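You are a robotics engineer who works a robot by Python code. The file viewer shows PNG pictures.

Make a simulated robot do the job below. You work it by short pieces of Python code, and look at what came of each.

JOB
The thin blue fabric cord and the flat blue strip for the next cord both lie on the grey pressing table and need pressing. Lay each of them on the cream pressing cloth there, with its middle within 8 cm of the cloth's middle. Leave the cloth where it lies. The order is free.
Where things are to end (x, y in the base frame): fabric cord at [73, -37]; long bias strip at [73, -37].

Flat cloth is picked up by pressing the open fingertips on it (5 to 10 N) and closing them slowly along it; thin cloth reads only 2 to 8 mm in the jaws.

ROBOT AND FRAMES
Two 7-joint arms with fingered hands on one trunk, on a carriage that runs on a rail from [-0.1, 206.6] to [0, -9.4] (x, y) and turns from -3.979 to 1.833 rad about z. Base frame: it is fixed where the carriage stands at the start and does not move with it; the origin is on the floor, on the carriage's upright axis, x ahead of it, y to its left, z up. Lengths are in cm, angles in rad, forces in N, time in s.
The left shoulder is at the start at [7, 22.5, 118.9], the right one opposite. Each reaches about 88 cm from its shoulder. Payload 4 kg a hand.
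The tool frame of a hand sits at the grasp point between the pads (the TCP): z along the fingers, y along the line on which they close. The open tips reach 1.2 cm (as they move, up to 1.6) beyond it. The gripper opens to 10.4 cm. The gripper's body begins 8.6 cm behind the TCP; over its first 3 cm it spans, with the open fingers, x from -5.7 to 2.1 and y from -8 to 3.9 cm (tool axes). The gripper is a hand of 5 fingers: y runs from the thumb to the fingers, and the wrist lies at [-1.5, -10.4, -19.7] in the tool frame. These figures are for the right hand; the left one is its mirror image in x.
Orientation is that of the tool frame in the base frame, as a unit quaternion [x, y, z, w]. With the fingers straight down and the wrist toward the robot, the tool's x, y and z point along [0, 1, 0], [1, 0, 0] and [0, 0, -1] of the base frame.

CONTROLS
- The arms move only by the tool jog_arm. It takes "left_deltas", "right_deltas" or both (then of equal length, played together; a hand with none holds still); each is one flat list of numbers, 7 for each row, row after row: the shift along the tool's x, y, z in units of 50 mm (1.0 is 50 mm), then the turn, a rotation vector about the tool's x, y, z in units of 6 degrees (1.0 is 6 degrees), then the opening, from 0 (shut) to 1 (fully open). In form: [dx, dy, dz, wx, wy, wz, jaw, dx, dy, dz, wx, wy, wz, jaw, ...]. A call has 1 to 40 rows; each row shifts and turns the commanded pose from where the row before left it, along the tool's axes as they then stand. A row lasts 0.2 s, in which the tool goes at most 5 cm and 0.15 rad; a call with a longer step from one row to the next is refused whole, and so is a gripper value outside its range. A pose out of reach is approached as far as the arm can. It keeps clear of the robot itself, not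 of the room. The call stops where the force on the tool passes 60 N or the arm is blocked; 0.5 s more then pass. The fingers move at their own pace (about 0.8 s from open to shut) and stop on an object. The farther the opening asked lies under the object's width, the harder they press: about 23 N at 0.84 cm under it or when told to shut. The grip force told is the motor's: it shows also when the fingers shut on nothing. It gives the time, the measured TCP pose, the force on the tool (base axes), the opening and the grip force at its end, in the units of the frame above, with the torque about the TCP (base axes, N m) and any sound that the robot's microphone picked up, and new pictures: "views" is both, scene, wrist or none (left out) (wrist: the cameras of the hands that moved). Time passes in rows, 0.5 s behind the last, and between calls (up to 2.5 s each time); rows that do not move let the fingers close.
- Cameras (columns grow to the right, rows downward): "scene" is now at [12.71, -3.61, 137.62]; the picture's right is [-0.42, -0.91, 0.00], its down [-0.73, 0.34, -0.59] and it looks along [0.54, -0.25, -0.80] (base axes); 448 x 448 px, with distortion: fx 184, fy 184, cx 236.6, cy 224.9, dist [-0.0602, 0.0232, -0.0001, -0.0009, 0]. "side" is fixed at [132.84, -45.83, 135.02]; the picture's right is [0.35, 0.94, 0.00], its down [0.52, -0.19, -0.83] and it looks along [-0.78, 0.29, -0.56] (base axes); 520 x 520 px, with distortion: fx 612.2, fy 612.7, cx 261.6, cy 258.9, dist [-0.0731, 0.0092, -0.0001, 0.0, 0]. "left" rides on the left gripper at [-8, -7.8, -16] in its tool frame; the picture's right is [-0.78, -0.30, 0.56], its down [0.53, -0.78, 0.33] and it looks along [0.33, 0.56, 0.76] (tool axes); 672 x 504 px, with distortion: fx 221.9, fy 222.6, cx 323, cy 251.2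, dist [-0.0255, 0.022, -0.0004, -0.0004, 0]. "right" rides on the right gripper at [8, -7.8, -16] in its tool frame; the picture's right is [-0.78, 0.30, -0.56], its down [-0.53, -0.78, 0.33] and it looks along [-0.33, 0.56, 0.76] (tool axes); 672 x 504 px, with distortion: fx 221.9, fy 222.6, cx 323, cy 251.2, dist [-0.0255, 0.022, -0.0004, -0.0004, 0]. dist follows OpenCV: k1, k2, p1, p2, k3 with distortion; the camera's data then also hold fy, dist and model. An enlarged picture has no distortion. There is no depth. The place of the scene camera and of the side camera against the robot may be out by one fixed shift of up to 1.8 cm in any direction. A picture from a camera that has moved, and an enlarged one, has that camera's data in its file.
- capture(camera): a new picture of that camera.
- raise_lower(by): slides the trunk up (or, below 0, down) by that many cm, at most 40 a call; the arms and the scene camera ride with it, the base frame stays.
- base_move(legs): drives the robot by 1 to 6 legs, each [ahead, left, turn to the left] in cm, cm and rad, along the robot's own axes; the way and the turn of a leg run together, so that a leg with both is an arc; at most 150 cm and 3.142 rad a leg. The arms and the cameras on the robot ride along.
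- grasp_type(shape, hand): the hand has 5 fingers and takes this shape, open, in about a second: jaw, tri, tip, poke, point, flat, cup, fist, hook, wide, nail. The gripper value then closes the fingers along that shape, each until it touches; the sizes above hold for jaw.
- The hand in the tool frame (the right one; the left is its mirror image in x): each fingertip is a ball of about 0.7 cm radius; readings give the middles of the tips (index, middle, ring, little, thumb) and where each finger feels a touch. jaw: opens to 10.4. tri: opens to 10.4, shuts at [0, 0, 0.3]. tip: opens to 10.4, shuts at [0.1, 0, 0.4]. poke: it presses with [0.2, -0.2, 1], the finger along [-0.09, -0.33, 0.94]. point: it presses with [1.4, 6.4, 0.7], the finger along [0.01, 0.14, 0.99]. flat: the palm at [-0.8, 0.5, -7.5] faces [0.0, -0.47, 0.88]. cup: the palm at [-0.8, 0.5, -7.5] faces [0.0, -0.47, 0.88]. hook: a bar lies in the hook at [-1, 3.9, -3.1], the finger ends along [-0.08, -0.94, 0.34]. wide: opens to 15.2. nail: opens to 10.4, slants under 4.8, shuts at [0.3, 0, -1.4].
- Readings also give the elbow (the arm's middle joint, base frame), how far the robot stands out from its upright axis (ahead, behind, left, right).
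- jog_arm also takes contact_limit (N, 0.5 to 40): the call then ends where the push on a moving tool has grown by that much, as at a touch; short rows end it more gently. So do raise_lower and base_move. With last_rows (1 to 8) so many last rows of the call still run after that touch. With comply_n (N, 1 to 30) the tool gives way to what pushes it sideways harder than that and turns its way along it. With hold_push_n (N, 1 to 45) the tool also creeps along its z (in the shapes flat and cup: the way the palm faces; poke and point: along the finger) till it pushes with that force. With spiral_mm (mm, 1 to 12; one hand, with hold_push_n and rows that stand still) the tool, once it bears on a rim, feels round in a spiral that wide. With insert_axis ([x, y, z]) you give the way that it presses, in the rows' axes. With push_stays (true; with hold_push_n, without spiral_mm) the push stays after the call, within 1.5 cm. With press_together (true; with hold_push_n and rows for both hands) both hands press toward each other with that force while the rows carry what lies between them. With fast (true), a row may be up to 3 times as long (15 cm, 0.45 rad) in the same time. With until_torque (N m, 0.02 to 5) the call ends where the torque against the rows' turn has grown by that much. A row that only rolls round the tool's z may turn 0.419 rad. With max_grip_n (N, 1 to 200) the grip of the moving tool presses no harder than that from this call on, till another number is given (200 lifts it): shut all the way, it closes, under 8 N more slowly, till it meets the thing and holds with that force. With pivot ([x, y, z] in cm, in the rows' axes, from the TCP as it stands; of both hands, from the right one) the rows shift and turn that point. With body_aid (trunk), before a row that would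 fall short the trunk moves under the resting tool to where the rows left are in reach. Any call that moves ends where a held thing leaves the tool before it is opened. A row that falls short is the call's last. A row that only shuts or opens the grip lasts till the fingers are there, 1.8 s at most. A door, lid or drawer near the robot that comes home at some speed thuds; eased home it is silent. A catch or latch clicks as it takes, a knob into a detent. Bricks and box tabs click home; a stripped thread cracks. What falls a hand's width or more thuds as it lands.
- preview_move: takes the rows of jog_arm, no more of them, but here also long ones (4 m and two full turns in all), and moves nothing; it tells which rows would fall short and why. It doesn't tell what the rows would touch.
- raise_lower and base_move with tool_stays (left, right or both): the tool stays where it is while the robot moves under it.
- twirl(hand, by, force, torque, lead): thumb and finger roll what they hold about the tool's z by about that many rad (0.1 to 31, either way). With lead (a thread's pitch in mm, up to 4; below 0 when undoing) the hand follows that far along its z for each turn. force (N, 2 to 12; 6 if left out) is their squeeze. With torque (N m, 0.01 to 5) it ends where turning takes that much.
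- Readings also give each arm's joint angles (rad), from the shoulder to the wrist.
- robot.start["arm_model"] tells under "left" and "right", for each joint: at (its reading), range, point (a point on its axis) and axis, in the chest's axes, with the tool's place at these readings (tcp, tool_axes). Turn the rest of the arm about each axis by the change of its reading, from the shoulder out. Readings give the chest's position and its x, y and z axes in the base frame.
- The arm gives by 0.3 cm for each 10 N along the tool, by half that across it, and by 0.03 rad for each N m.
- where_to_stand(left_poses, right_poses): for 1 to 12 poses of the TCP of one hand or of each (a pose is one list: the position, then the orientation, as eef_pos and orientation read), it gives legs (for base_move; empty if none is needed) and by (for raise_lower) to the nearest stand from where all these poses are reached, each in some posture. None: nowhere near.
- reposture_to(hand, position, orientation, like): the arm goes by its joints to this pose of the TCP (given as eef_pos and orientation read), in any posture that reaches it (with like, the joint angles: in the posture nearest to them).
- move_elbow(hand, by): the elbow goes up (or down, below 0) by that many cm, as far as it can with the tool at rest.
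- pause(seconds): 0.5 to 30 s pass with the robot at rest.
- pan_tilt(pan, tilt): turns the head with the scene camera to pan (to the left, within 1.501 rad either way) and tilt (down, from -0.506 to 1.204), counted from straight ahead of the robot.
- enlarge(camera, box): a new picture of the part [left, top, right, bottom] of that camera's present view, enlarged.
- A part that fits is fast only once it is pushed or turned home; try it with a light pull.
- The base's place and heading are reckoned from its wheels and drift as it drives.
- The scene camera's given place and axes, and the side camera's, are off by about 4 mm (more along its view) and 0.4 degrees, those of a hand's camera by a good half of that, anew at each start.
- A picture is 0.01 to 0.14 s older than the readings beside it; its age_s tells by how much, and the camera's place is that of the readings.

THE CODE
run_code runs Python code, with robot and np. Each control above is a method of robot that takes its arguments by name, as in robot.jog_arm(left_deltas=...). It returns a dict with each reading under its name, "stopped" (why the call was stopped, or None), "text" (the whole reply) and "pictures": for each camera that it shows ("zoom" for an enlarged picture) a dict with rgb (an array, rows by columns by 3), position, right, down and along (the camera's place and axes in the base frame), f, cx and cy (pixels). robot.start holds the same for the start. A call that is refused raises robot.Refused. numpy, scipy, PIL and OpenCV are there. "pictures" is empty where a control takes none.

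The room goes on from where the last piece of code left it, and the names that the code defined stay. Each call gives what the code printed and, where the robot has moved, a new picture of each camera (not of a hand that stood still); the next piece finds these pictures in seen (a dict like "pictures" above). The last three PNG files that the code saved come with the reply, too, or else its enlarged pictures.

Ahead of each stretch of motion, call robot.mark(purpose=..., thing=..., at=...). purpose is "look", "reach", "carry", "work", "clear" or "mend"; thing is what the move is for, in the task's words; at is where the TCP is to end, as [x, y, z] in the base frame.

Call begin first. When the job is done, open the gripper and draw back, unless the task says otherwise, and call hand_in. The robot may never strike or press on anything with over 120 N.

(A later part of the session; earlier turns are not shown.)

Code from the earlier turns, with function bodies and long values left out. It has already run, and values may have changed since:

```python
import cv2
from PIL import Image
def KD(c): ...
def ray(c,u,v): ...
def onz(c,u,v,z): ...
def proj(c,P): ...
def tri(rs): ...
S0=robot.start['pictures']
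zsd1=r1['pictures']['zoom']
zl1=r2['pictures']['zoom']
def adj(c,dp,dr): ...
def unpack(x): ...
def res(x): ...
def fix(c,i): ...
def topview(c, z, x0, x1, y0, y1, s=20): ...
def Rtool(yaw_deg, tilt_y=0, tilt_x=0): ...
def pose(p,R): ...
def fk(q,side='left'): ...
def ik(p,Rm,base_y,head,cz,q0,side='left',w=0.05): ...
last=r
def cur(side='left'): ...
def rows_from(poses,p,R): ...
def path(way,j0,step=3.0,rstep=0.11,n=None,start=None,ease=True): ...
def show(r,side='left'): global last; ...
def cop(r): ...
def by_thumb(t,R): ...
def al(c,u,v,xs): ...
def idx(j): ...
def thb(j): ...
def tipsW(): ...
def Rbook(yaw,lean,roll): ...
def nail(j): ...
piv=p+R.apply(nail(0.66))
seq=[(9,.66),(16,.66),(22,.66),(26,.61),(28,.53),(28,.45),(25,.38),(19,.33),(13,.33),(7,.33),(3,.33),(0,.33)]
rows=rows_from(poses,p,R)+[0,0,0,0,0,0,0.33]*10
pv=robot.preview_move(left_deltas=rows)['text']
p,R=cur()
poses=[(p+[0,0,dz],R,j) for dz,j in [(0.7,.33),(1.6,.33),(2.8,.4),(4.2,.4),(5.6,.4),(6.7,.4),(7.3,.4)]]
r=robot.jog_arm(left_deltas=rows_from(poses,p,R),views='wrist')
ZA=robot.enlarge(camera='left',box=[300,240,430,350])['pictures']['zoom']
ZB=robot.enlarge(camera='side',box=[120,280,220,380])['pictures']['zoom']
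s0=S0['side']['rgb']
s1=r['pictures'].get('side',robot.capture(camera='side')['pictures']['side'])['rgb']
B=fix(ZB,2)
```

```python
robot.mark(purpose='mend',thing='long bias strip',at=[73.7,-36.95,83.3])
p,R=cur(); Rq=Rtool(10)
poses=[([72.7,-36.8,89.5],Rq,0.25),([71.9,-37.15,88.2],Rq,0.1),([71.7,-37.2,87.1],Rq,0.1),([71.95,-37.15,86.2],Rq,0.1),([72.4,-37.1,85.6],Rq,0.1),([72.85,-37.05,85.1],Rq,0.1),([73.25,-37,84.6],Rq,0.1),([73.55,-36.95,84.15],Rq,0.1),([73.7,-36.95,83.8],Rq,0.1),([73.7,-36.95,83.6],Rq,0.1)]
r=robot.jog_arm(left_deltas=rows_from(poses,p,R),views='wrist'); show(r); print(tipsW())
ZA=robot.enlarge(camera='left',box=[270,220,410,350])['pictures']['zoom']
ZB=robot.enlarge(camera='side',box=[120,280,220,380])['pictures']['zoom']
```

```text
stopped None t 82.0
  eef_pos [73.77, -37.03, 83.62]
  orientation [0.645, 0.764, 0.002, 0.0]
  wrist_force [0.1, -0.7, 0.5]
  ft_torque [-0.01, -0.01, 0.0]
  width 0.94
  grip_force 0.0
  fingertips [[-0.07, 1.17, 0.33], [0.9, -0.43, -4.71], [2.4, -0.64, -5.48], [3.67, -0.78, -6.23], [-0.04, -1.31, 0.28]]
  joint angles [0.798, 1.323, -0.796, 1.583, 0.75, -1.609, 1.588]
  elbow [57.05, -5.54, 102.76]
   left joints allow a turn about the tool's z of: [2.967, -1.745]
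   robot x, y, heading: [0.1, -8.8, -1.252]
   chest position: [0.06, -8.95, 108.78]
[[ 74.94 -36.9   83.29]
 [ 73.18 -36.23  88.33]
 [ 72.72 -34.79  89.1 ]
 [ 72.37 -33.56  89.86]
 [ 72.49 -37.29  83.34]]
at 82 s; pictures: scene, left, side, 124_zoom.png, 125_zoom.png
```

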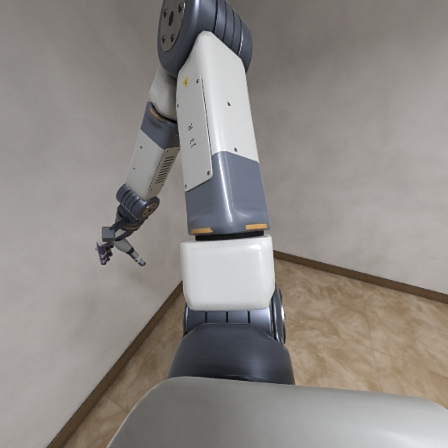

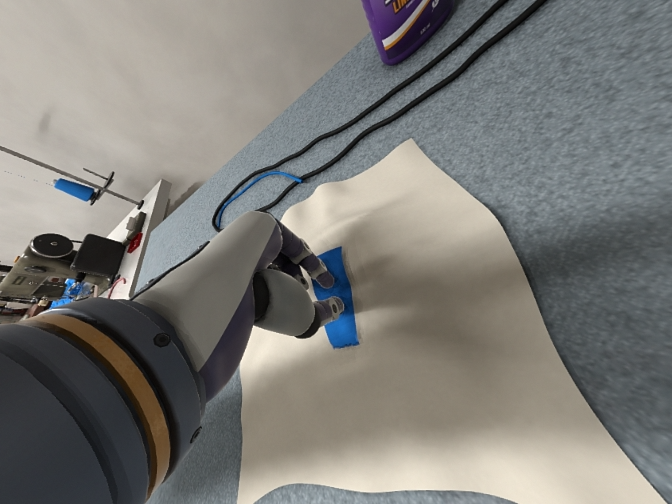

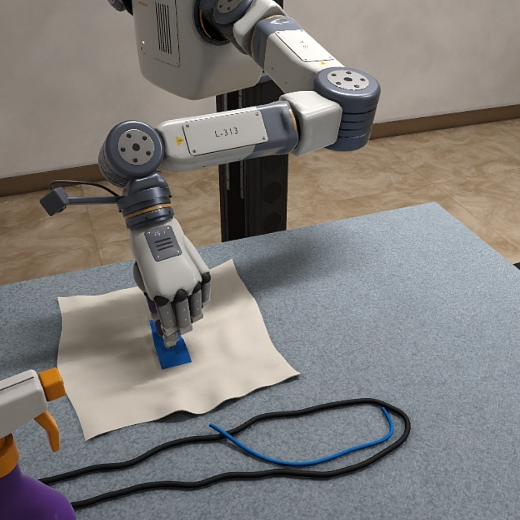

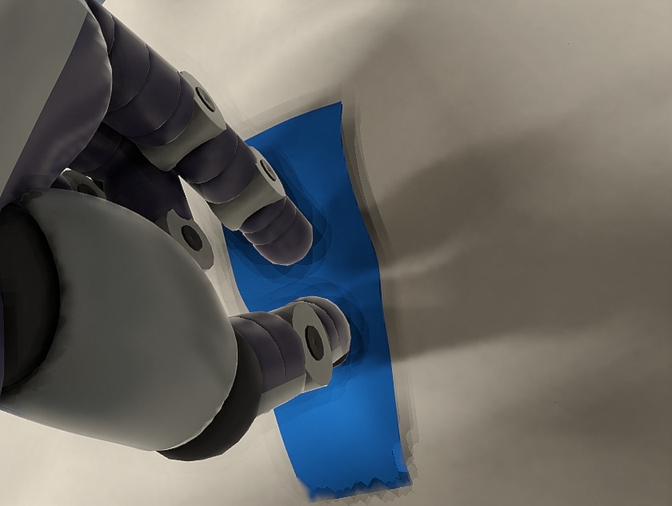

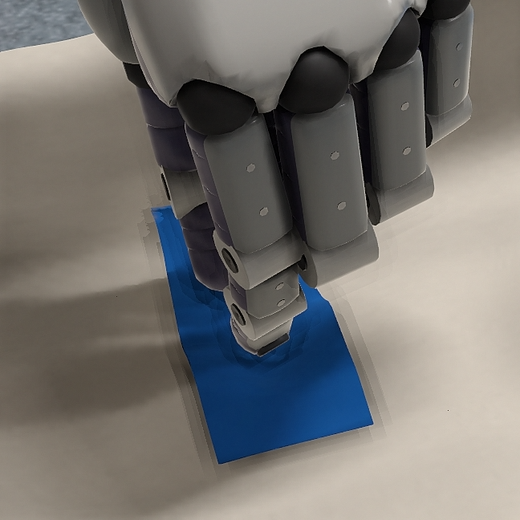

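```python
robot.mark(purpose='work',thing='long bias strip',at=[73.7,-37.0,83.2])
r=robot.jog_arm(left_deltas=[0,0,0,0,0,0,0.1]*40,hold_push_n=5,views='wrist'); show(r); print(tipsW())
ZA=robot.enlarge(camera='left',box=[270,220,410,350])['pictures']['zoom']
ZB=robot.enlarge(camera='side',box=[120,280,220,380])['pictures']['zoom']
```

```text
stopped None t 90.1
  eef_pos [73.81, -36.93, 83.35]
  orientation [0.644, 0.765, 0.001, 0.001]
  wrist_force [1.3, -0.6, 5.0]
  ft_torque [-0.03, -0.01, 0.0]
  width 0.77
  grip_force 1.0
  fingertips [[-0.14, 0.72, 0.34], [0.92, -0.31, -4.78], [2.36, -0.77, -5.65], [3.6, -0.75, -6.26], [-0.04, -0.78, 0.15]]
  joint angles [0.787, 1.323, -0.796, 1.581, 0.747, -1.597, 1.595]
  elbow [57.08, -5.65, 102.66]
   left_mean force: [0.07, -0.1, 4.63]
   right_mean force: [-0.08, 0.05, -0.09]
   left joints allow a turn about the tool's z of: [2.793, -1.745]
   robot x, y, heading: [0.1, -8.8, -1.252]
   chest position: [-0.04, -9.02, 108.72]
[[ 74.54 -36.95  83.01]
 [ 73.33 -36.08  88.13]
 [ 72.63 -34.74  89.  ]
 [ 72.44 -33.51  89.61]
 [ 73.05 -37.1   83.2 ]]
at 90 s; pictures: scene, left, side, 128_zoom.png, 129_zoom.png
```

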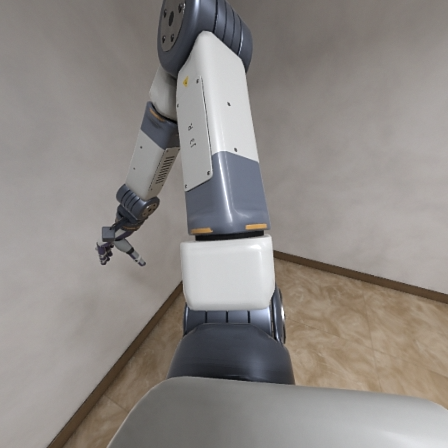

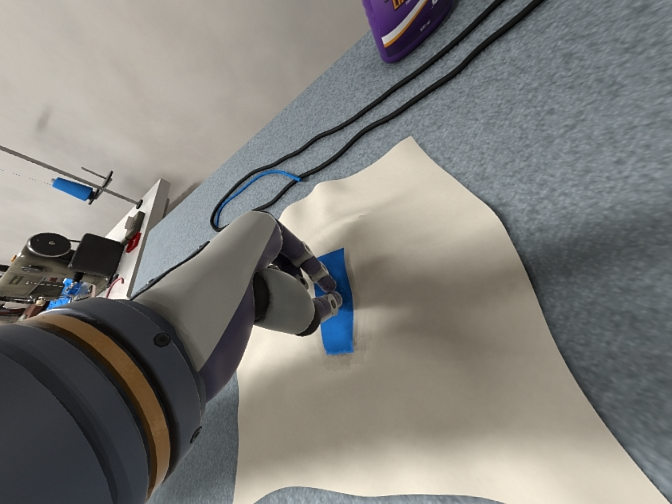

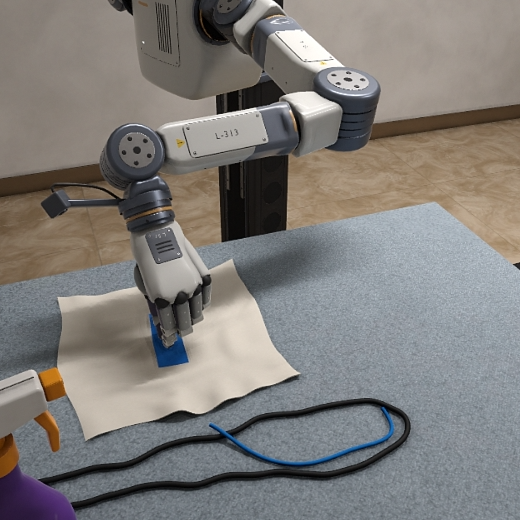

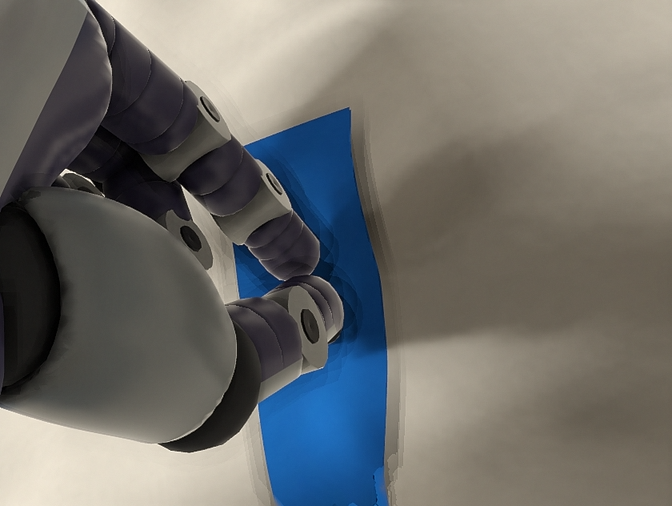

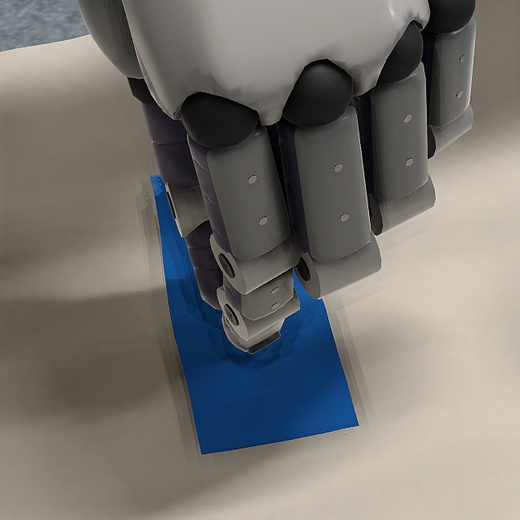

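```python
robot.mark(purpose='clear',thing='long bias strip',at=[74.5,-36.8,89])
p,R=cur()
poses=[(p+[dx,0,dz],R,j) for dx,dz,j in [(0,0.7,.1),(0,1.5,.18),(0,2.7,.26),(0.1,4.1,.26),(0.4,5.2,.26),(0.7,5.9,.26)]]
r=robot.jog_arm(left_deltas=rows_from(poses,p,R),views='wrist'); show(r)
ZA=robot.enlarge(camera='left',box=[300,240,430,370])['pictures']['zoom']
ZB=robot.enlarge(camera='side',box=[120,280,220,380])['pictures']['zoom']
```

```text
stopped None t 91.8
  eef_pos [74.6, -36.97, 88.96]
  orientation [0.645, 0.764, 0.001, 0.0]
  wrist_force [-0.6, 1.0, -0.6]
  ft_torque [0.05, 0.02, -0.01]
  width 2.72
  grip_force 0.1
  fingertips [[-0.05, 1.97, 0.42], [0.94, -0.42, -4.64], [2.5, -0.73, -5.42], [3.58, -0.69, -6.17], [-0.07, -2.03, 0.34]]
  joint angles [0.887, 1.321, -0.742, 1.569, 0.757, -1.707, 1.487]
  elbow [57.37, -6.4, 103.98]
   left joints allow a turn about the tool's z of: [2.793, -1.745]
   robot x, y, heading: [0.1, -8.8, -1.252]
   chest position: [-0.01, -9.0, 108.73]
at 92 s; pictures: scene, left, side, 132_zoom.png, 133_zoom.png
```

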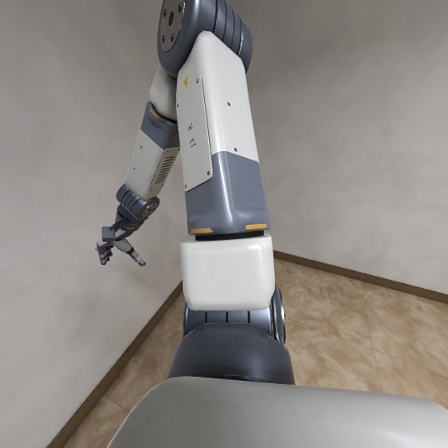

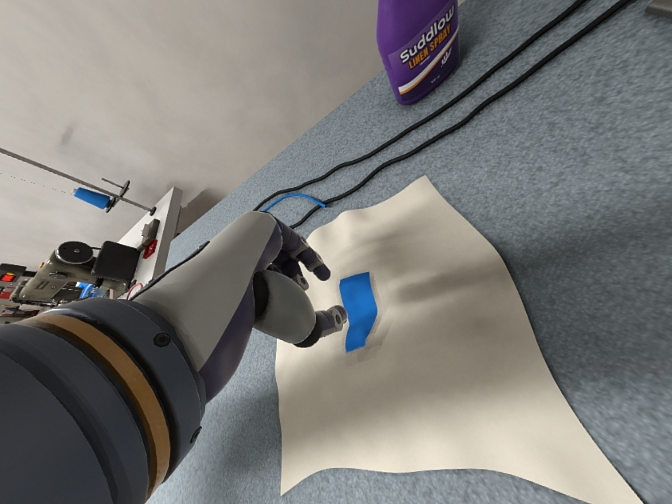

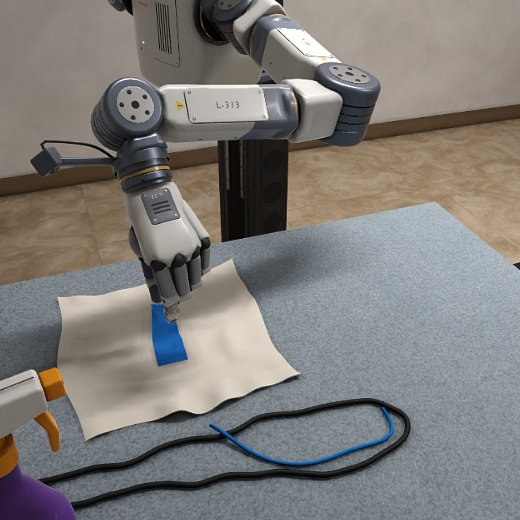

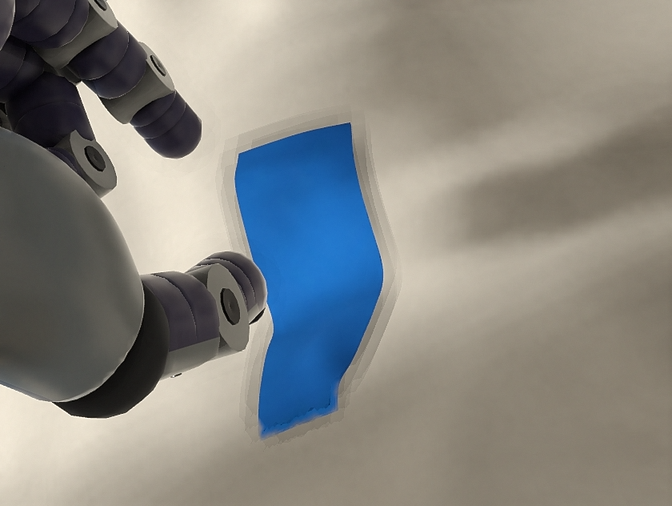

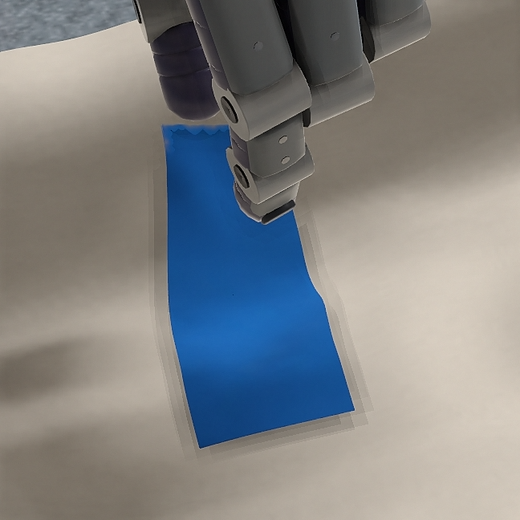

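```python
B=fix(ZB,2)
for nm,a,b in [('A end -y',(351,123),(199,448)),('A end +y',(237,153),(355,410)),('B end -y',(338,408),(162,125))]:
    print(nm,tri([ray(ZA,*a),ray(B,*b)]))
from scipy.spatial import cKDTree
def bluemask(im):
    im=im.astype(int); return (im[...,2]>im[...,0]+55)&(im[...,2]>im[...,1]+15)
def centerline(c,axis,rng):
    m=bluemask(c['rgb']); out=[]
    for k in rng:
        v=np.nonzero(m[:,k] if axis==0 else m[k,:])[0]
        if len(v)>2: out.append((k,v.mean(),len(v)) if axis==0 else (v.mean(),k,len(v)))
    return np.array(out)
cl=centerline(zl1,0,range(135,508,1))
m=bluemask(zsd1['rgb']); m[:120]=False; tmp=dict(zsd1); tmp['rgb']=np.where(m[...,None],zsd1['rgb'],0)
cs=centerline(tmp,0,range(48,420))
C1=fix(zl1,0);C2=fix(zsd1,2); T=cKDTree(np.stack([np.interp(np.arange(48,419,.2),cs[:,0],cs[:,i]) for i in (0,1)],1))
cord=[]
for u,v,_ in cl[::-1][::14]:
    zs_=np.arange(81.3,83.6,0.02); o,d=ray(C1,u,v); Q=o+np.outer((zs_-o[2])/d[2],d)
    e=T.query(proj(C2,Q))[0]; i=e.argmin(); cord.append(Q[i]); print(Q[i],round(e[i],2))
q=last['left_joint angles']
for tl in (0,6,10,15,20):
    for cz in (108.7,104):
        qq,e,el=ik([92.8,-33.3,83.3],Rtool(-55,tl),-9.0,-1.252,cz,[1.3,1.3,-1.5,0.7,1.6,-0.7,-0.3]); print(tl,cz,qq,round(e,2))
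```

```text
A end -y (array([ 77.78, -38.95,  81.86]), [0.13971886667419503, 0.1397188666742019])
A end +y (array([ 78.11, -35.28,  82.19]), [0.15499847927338234, 0.1549984792733825])
B end -y (array([ 70.06, -37.92,  85.42]), [0.0885295660150672, 0.08852956601506547])
[ 89.37 -35.76  82.7 ] 0.95
[ 89.83 -35.42  82.64] 0.26
[ 90.29 -35.07  82.6 ] 0.23
[ 90.8  -34.75  82.52] 0.16
[ 91.31 -34.41  82.42] 0.07
[ 91.84 -34.07  82.34] 0.17
[ 92.37 -33.71  82.24] 0.13
[ 92.9  -33.34  82.14] 0.09
[ 93.42 -32.95  82.08] 0.14
[ 93.94 -32.54  82.02] 0.08
[ 94.43 -32.11  82.  ] 0.09
[ 94.89 -31.64  81.96] 0.13
[ 95.32 -31.15  81.96] 0.19
[ 95.7  -30.61  81.96] 0.18
[ 96.07 -30.06  81.98] 0.26
[ 96.39 -29.45  81.96] 0.2
[ 96.67 -28.81  81.96] 0.13
[ 96.87 -28.12  81.98] 0.27
[ 97.05 -27.39  81.94] 0.26
[ 97.13 -26.6   81.96] 0.11
[ 97.13 -25.75  81.94] 0.11
[ 97.09 -24.88  81.96] 0.23
[ 97.03 -23.97  81.94] 0.14
[ 96.97 -23.05  81.92] 0.14
[ 96.96 -22.17  81.94] 0.02
[ 96.99 -21.29  81.92] 0.16
[ 97.03 -20.4   81.92] 0.17
0 108.7 [ 1.37  1.07 -1.25  0.12  1.87 -1.   -0.81] 0.27
0 104 [ 1.51  1.08 -1.31  0.12  1.79 -1.07 -0.78] 0.1
6 108.7 [ 1.33  1.21 -1.37  0.46  1.81 -0.88 -0.6 ] 0.0
6 104 [ 1.47  1.24 -1.39  0.5   1.71 -0.96 -0.55] 0.0
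10 108.7 [ 1.34  1.26 -1.43  0.59  1.72 -0.81 -0.49] 0.0
10 104 [ 1.47  1.28 -1.43  0.63  1.63 -0.91 -0.46] 0.0
15 108.7 [ 1.36  1.3  -1.48  0.71  1.59 -0.76 -0.37] 0.0
15 104 [ 1.47  1.32 -1.46  0.74  1.51 -0.87 -0.36] 0.0
20 108.7 [ 1.37  1.32 -1.52  0.81  1.44 -0.73 -0.24] 0.0
20 104 [ 1.47  1.34 -1.48  0.84  1.37 -0.84 -0.26] 0.0
at 92 s; pictures: none, as the robot has not moved
```

```python
robot.mark(purpose='reach',thing='fabric cord',at=[92.2,-33.85,83.4])
Rc=Rtool(-65,11)
w=[([82,-35,91],Rtool(-28,6),0.2),([91.3,-34.0,87.3],Rc,0.15)]
rows=path(w,0.26,step=2.2,rstep=0.12)
pv=robot.preview_move(left_deltas=rows+rows_from([([92.0,-33.9,83.3],Rc,0.15)],np.array(w[-1][0]),Rc))['text'];print(len(rows)//7,pv)
if pv.startswith('every'):
    r=robot.jog_arm(left_deltas=rows,views='wrist'); show(r); print(tipsW())
    ZA=robot.enlarge(camera='left',box=[270,220,430,360])['pictures']['zoom']
    ZB=robot.enlarge(camera='side',box=[180,365,310,495])['pictures']['zoom']
```

```text
14 every row is in reach
left fingertips at the last pose, as now bent (base frame): [[92.8, -35.6, 82.8], [91.7, -33.5, 88.0], [92.8, -32.6, 89.1], [93.7, -32.1, 90.0], [91.0, -31.9, 82.9]]
stopped None t 95.2
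  eef_pos [91.15, -33.85, 87.13]
  orientation [0.971, 0.218, 0.094, -0.019]
  wrist_force [1.5, 0.3, -0.9]
  ft_torque [-0.01, -0.01, 0.0]
  width 1.61
  grip_force 0.0
  fingertips [[-0.09, 1.49, 0.46], [0.94, -0.42, -4.64], [2.43, -0.68, -5.65], [3.71, -0.76, -6.13], [-0.04, -1.59, 0.26]]
  joint angles [1.002, 1.246, -0.62, 0.705, 1.351, -1.047, -0.637]
  elbow [57.11, -8.82, 103.64]
   left joints allow a turn about the tool's z of: [0.175, -1.92]
   robot x, y, heading: [0.1, -8.79, -1.252]
   chest position: [-0.02, -8.96, 108.73]
[[ 91.79 -35.2   86.67]
 [ 91.   -33.44  91.86]
 [ 92.03 -32.65  93.14]
 [ 93.05 -32.08  93.85]
 [ 90.48 -32.41  86.86]]
at 95 s; pictures: scene, left, side, 137_zoom.png, 138_zoom.png
```

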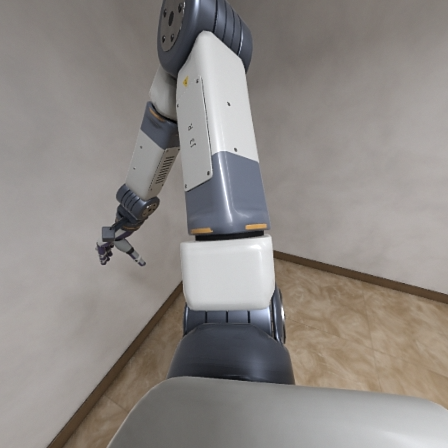

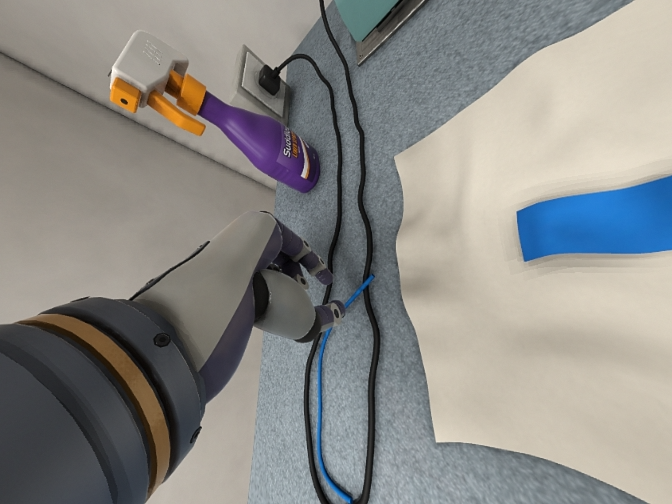

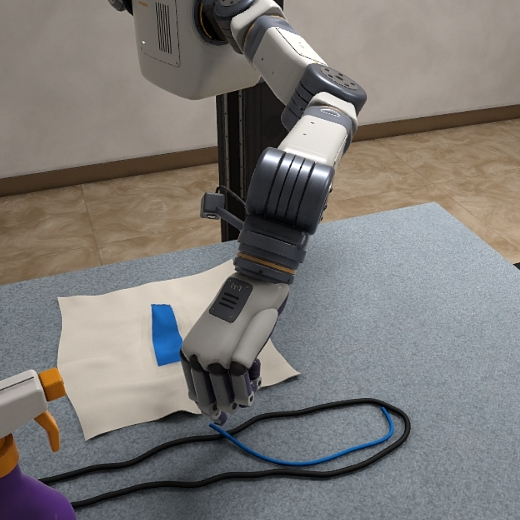

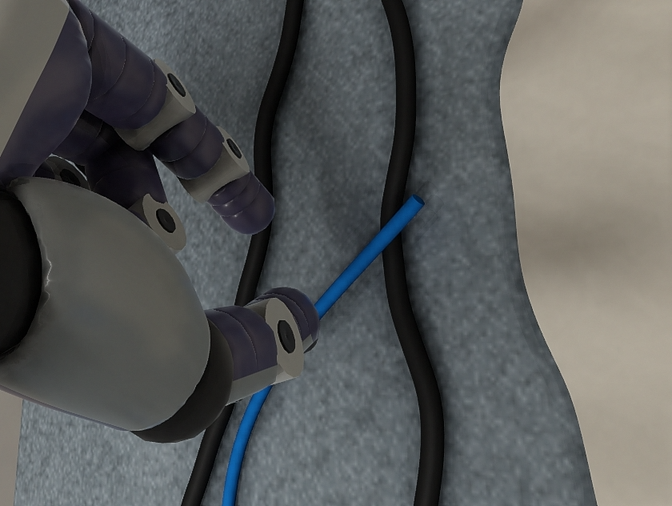

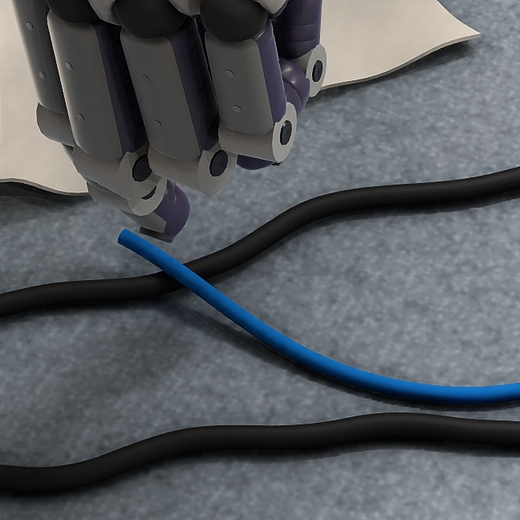

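```python
cord=np.array(cord)
im=ZA['rgb'].copy()
for u in proj(ZA,cord[:14]): cv2.circle(im,(int(u[0]),int(u[1])),2,(255,255,0),-1)
tw=tipsW()
for t_,u in zip(tw[[0,4]],proj(ZA,tw[[0,4]])):
    rad=0.7/np.dot(t_-ZA['position'],ZA['along'])*ZA['f']; cv2.circle(im,(int(u[0]),int(u[1])),int(rad),(255,0,0),1)
Image.fromarray(im).resize((1344,1012),Image.BICUBIC).save('a.png')
B=fix(ZB,2)
print('end',tri([ray(ZA,419,200),ray(B,122,237)]))
m=bluemask(ZA['rgb'])
for v in (215,235,255,275,295,310):
    u=np.nonzero(m[v,300:])[0].mean()+300
    o,d=ray(ZA,u,v); zs_=np.arange(81.3,83.6,0.02); Q=o+np.outer((zs_-o[2])/d[2],d)
    cs2=centerline(ZB,0,range(125,500)); e=cKDTree(np.stack([np.interp(np.arange(125,499,.2),cs2[:,0],cs2[:,i]) for i in (0,1)],1)).query(proj(B,Q))[0]
    print(v,Q[e.argmin()],e.min())
Image.fromarray(topview(ZA,82.1,86,100,-40,-27,50)).save('z2.png')
```

```text
end (array([ 89.16, -35.84,  82.46]), [0.03041167943333106, 0.03041167943333143])
215 [ 89.65 -35.45  82.48] 0.28038714743409093
235 [ 90.31 -34.98  82.42] 0.38671599847932736
255 [ 91.04 -34.49  82.3 ] 0.07750252238863234
275 [ 91.8  -33.99  82.16] 0.24965154805815168
295 [ 92.55 -33.47  82.02] 0.13959212915692543
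310 [ 93.05 -33.06  81.88] 0.393822157095128
at 95 s; pictures: a.png, z2.png
```

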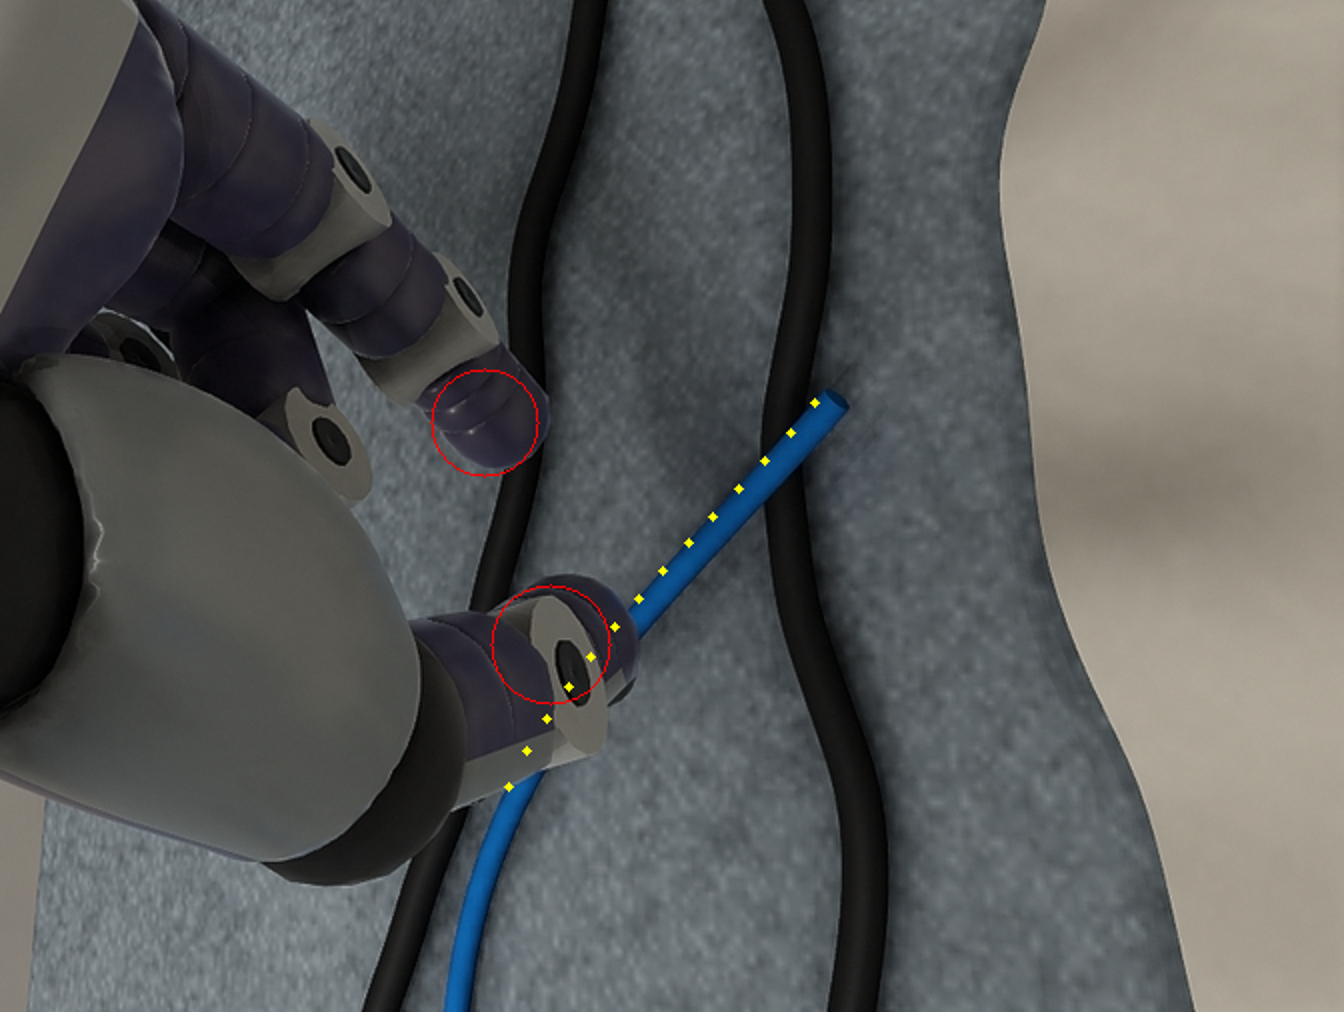

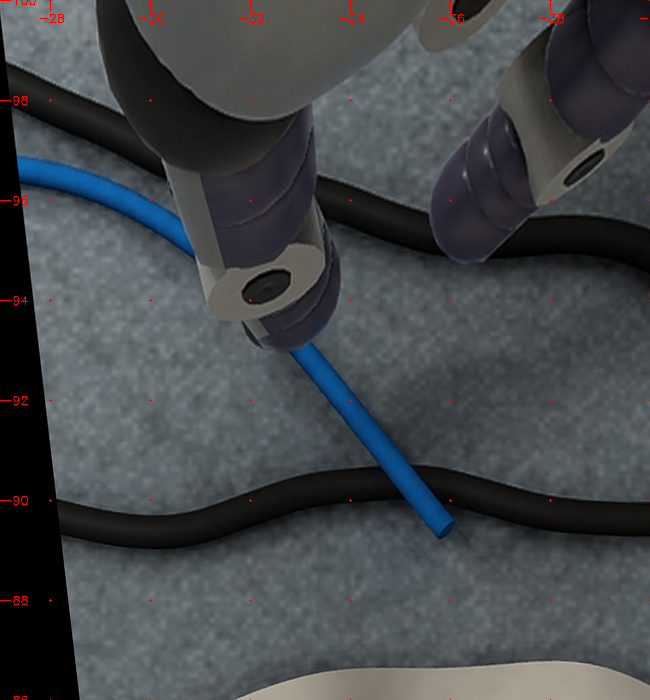

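```python
robot.mark(purpose='reach',thing='fabric cord',at=[92.1,-33.85,83.3])
p,R=cur(); Rc=Rtool(-65,10,-3)
mid=np.array([-0.07,-0.05,0.36])
def tcpfor(m): return np.array(m,float)-Rc.apply(mid)
poses=[(tcpfor([91.6,-33.85,85.7]),Rc,0.15),(tcpfor([92.0,-33.87,84.7]),Rc,0.15)]+[(tcpfor([92.15,-33.87,z]),Rc,0.15) for z in (84.0,83.55,83.3,83.15,83.03,82.93)]
r=robot.jog_arm(left_deltas=rows_from(poses,p,R),views='wrist',contact_limit=3); show(r); print(tipsW())
ZA=robot.enlarge(camera='left',box=[285,245,385,335])['pictures']['zoom']
ZB=robot.enlarge(camera='side',box=[190,395,280,485])['pictures']['zoom']
```

```text
stopped None t 97.6
  eef_pos [92.21, -33.92, 83.32]
  orientation [0.973, 0.212, 0.089, 0.007]
  wrist_force [0.2, 1.2, 0.5]
  ft_torque [0.0, 0.03, -0.03]
  width 1.61
  grip_force 0.0
  fingertips [[-0.09, 1.49, 0.46], [0.94, -0.42, -4.64], [2.43, -0.68, -5.65], [3.71, -0.76, -6.13], [-0.04, -1.59, 0.26]]
  joint angles [0.955, 1.19, -0.567, 0.571, 1.436, -0.965, -0.791]
  elbow [57.18, -10.19, 102.25]
   left joints allow a turn about the tool's z of: [0.175, -1.92]
   robot x, y, heading: [0.1, -8.8, -1.252]
   chest position: [0.0, -9.0, 108.73]
[[ 92.82 -35.3   82.93]
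 [ 92.06 -33.26  88.02]
 [ 93.11 -32.43  89.26]
 [ 94.13 -31.84  89.94]
 [ 91.57 -32.48  82.98]]
at 98 s; pictures: scene, left, side, 141_zoom.png, 142_zoom.png
```

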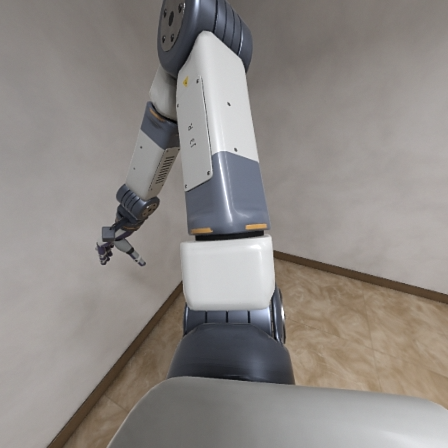

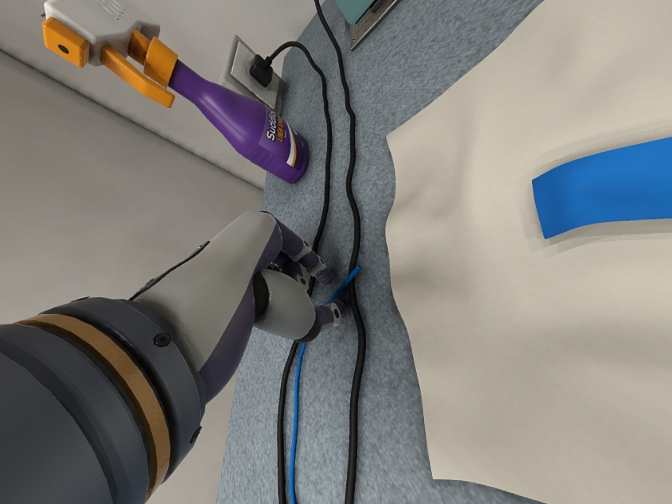

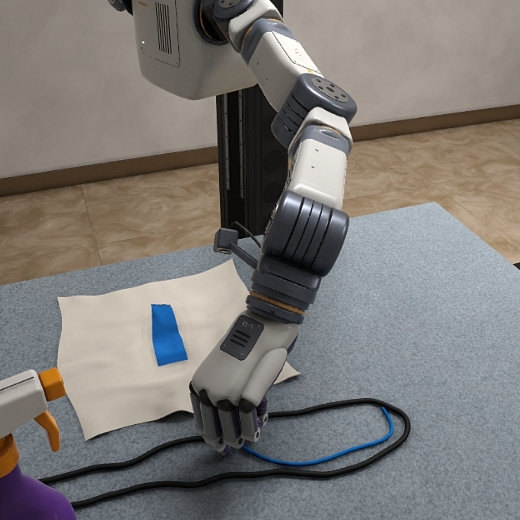

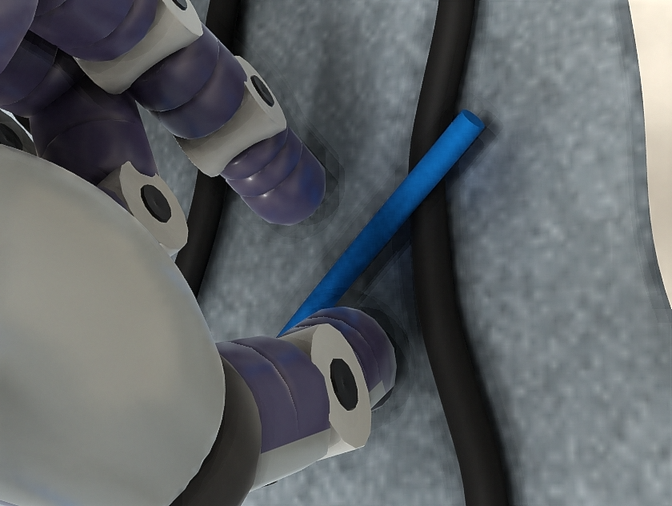

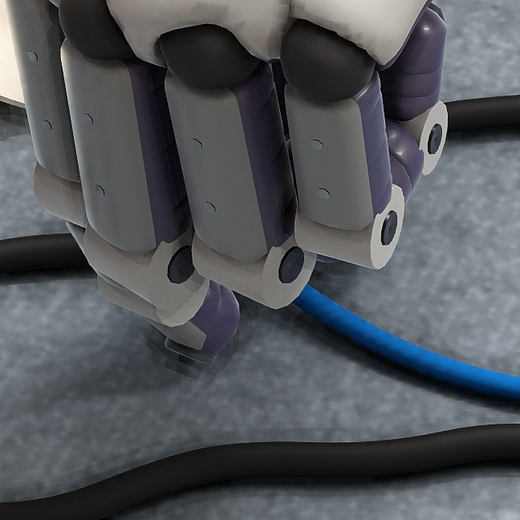

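```python
robot.mark(purpose='work',thing='fabric cord',at=[92.2,-33.9,83.2])
rows=[0,0,0,0,0,0,0.15]*3+[0,0,0,0,0,0,0.09, 0,0,0,0,0,0,0.0]+[0,0,0,0,0,0,0]*2
r=robot.jog_arm(left_deltas=rows,views='wrist',hold_push_n=2,max_grip_n=10); show(r); print(tipsW())
ZA=robot.enlarge(camera='left',box=[285,245,385,335])['pictures']['zoom']
ZB=robot.enlarge(camera='side',box=[190,395,280,485])['pictures']['zoom']
```

```text
stopped None t 101.0
  eef_pos [92.15, -33.92, 83.18]
  orientation [0.973, 0.212, 0.089, 0.007]
  wrist_force [0.4, 0.7, 2.6]
  ft_torque [0.01, -0.04, 0.01]
  width 0.45
  grip_force 10.5
  fingertips [[-0.31, 0.23, 0.2], [0.85, -0.12, -5.81], [2.55, -0.43, -6.46], [3.68, -0.47, -6.96], [-0.03, -0.55, 0.05]]
  joint angles [0.958, 1.183, -0.565, 0.557, 1.436, -0.962, -0.801]
  elbow [57.02, -10.43, 102.23]
   left_mean force: [0.0, 0.1, 1.66]
   right_mean force: [-0.1, 0.04, 0.1]
   left joints allow a turn about the tool's z of: [0.0, -1.92]
   robot x, y, heading: [0.1, -8.8, -1.252]
   chest position: [-0.04, -8.98, 108.73]
[[ 92.   -34.25  82.94]
 [ 91.84 -33.6   89.04]
 [ 93.11 -32.63  89.95]
 [ 94.02 -32.14  90.63]
 [ 91.91 -33.43  83.1 ]]
at 101 s; pictures: scene, left, side, 145_zoom.png, 146_zoom.png
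```

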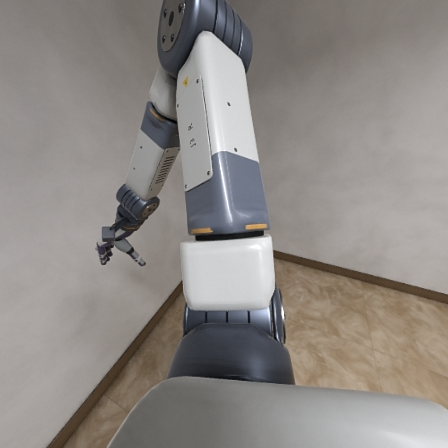

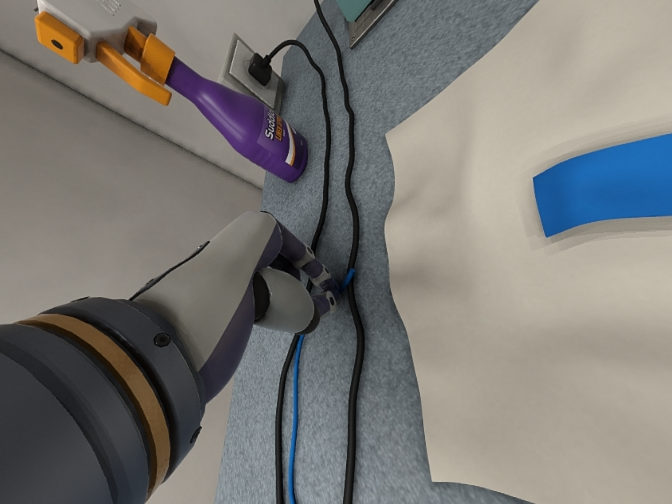

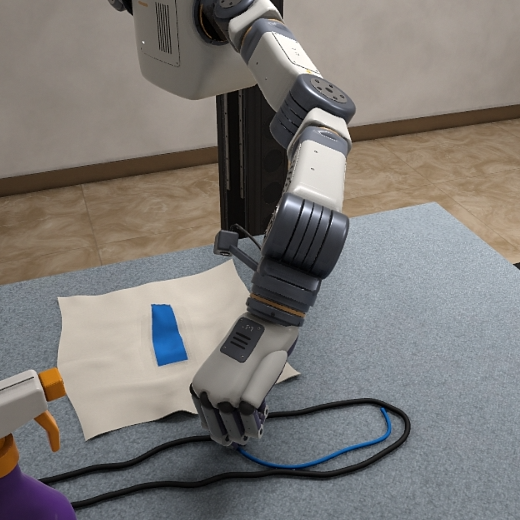

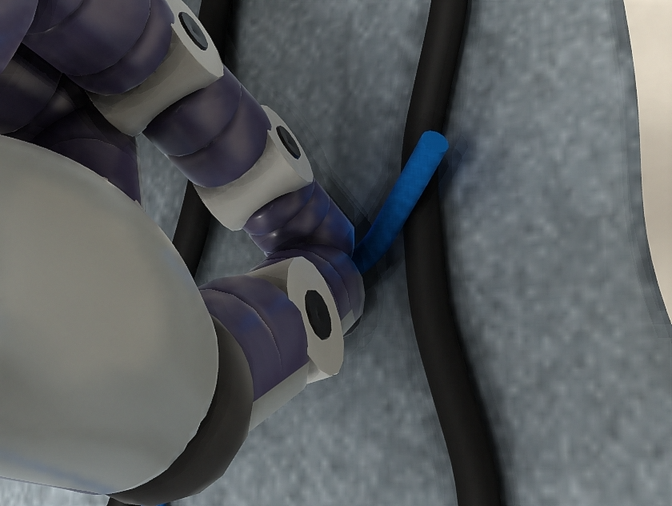

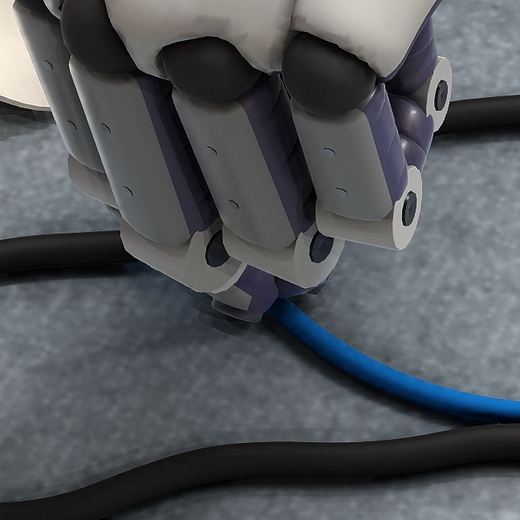

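```python
robot.mark(purpose='carry',thing='fabric cord',at=[91.8,-33.2,88])
p,R=cur()
poses=[(p+d,R,0) for d in np.array([[0,0,.5],[0,0,1.2],[0,0.1,2.0],[-0.1,0.2,2.9],[-0.2,0.4,3.9],[-0.3,0.7,4.9]])]
r=robot.jog_arm(left_deltas=rows_from(poses,p,R),views='wrist'); show(r); print(tipsW())
ZA=robot.enlarge(camera='left',box=[285,245,385,335])['pictures']['zoom']
ZB=robot.enlarge(camera='side',box=[190,340,430,500])['pictures']['zoom']
```

```text
stopped stopped in row 4 (left hand): the held thing left the tool; the commanded pose is now the measured one t 102.2
  eef_pos [92.32, -33.92, 84.06]
  orientation [0.973, 0.212, 0.089, 0.006]
  wrist_force [-1.1, 0.5, 0.0]
  ft_torque [-0.01, 0.0, 0.0]
  width 0.02
  grip_force 5.6
  fingertips [[-0.16, 0.38, 0.36], [0.79, -0.26, -4.65], [2.5, -0.74, -5.66], [3.6, -0.73, -6.21], [-0.08, -0.71, 0.35]]
  joint angles [0.967, 1.196, -0.562, 0.576, 1.422, -0.981, -0.784]
  elbow [57.29, -10.29, 102.62]
   left joints allow a turn about the tool's z of: [0.175, -1.92]
   robot x, y, heading: [0.1, -8.8, -1.252]
   chest position: [0.03, -9.01, 108.73]
   stopped in row 4 (left hand): the held thing left the tool; the commanded pose is now the measured one
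[[ 92.4  -34.32  83.7 ]
 [ 92.1  -33.48  88.76]
 [ 93.26 -32.36  90.02]
 [ 94.15 -31.93  90.75]
 [ 92.02 -33.3   83.67]]
at 102 s; pictures: scene, left, side, 149_zoom.png, 150_zoom.png
```

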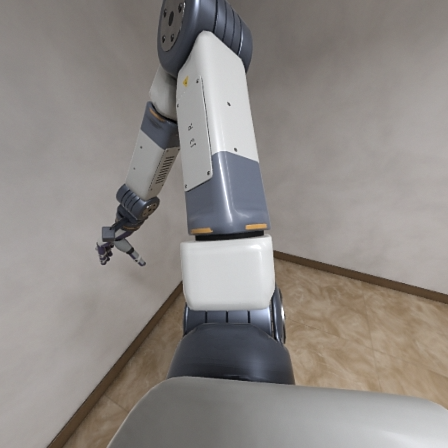

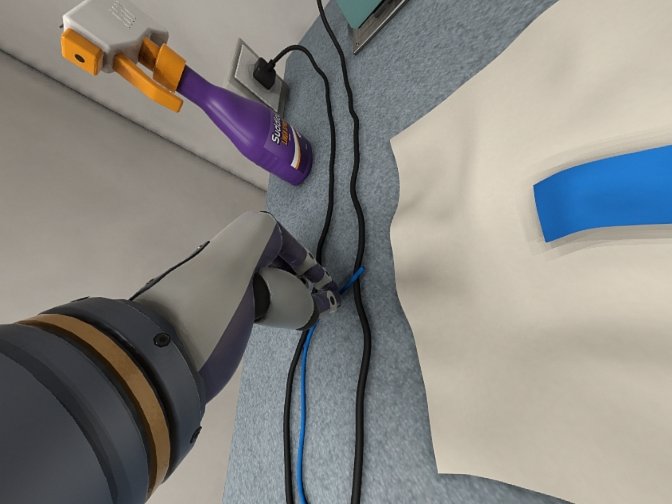

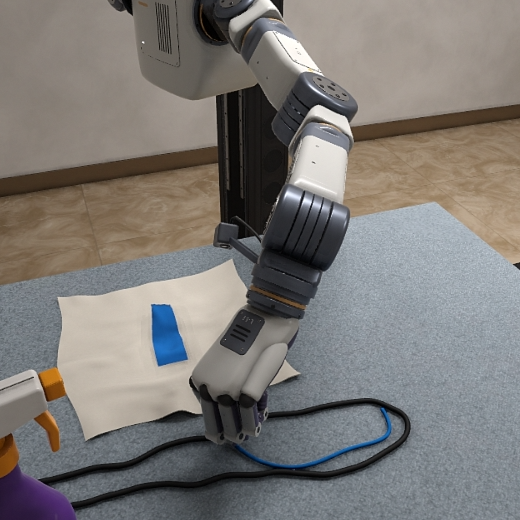

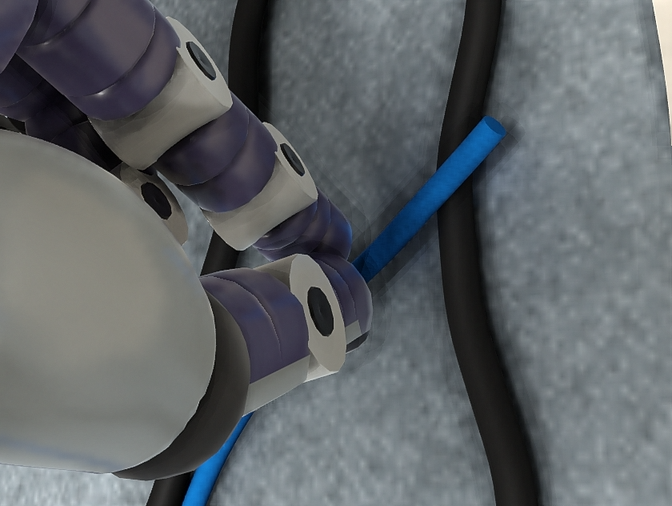

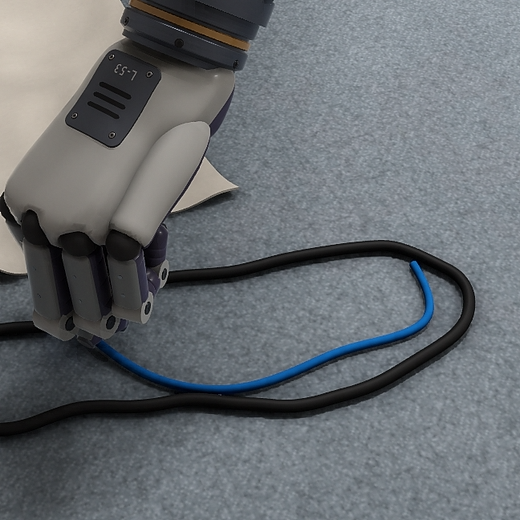

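```python
print('end now',onz(ZA,495,124,82.5))
robot.mark(purpose='mend',thing='fabric cord',at=[89.7,-35.5,83.3])
p,R=cur(); Rc=Rtool(-72,10,-1)
mid=np.array([-0.08,-0.07,0.36])
seq=[([91.7,-34.2,84.2],Rtool(-67,10,-2),0.06),([90.5,-35.0,84.4],Rtool(-70,10,-2),0.11),([89.3,-35.8,84.2],Rc,0.11),([88.7,-36.2,83.6],Rc,0.11),([88.65,-36.22,83.1],Rc,0.11),([88.85,-36.1,82.93],Rc,0.11),([89.2,-35.85,82.9],Rc,0.11),([89.5,-35.65,82.9],Rc,0.11),([89.75,-35.47,82.9],Rc,0.11)]
poses=[(np.array(m)-Rk.apply(mid),Rk,j) for m,Rk,j in seq]
r=robot.jog_arm(left_deltas=rows_from(poses,p,R),views='wrist',contact_limit=4); show(r); print(tipsW())
ZA=robot.enlarge(camera='left',box=[295,255,375,325])['pictures']['zoom']
ZB=robot.enlarge(camera='side',box=[175,385,265,475])['pictures']['zoom']
```

```text
end now [ 89.41 -36.13  82.5 ]
stopped None t 105.6
  eef_pos [89.64, -35.64, 83.43]
  orientation [0.984, 0.156, 0.088, -0.005]
  wrist_force [-0.3, -0.2, 0.1]
  ft_torque [-0.02, 0.01, -0.01]
  width 1.13
  grip_force 0.1
  fingertips [[-0.06, 1.3, 0.38], [0.81, -0.33, -4.85], [2.5, -0.74, -5.66], [3.6, -0.73, -6.21], [0.03, -1.3, 0.33]]
  joint angles [0.908, 1.199, -0.55, 0.667, 1.452, -1.021, -0.815]
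  elbow [56.9, -9.68, 101.94]
   left joints allow a turn about the tool's z of: [0.175, -2.094]
   robot x, y, heading: [0.1, -8.8, -1.252]
   chest position: [-0.01, -9.0, 108.73]
[[ 90.05 -36.88  83.07]
 [ 89.46 -35.26  88.34]
 [ 90.78 -34.38  89.43]
 [ 91.72 -34.08  90.16]
 [ 89.32 -34.38  83.09]]
at 106 s; pictures: scene, left, side, 153_zoom.png, 154_zoom.png
```

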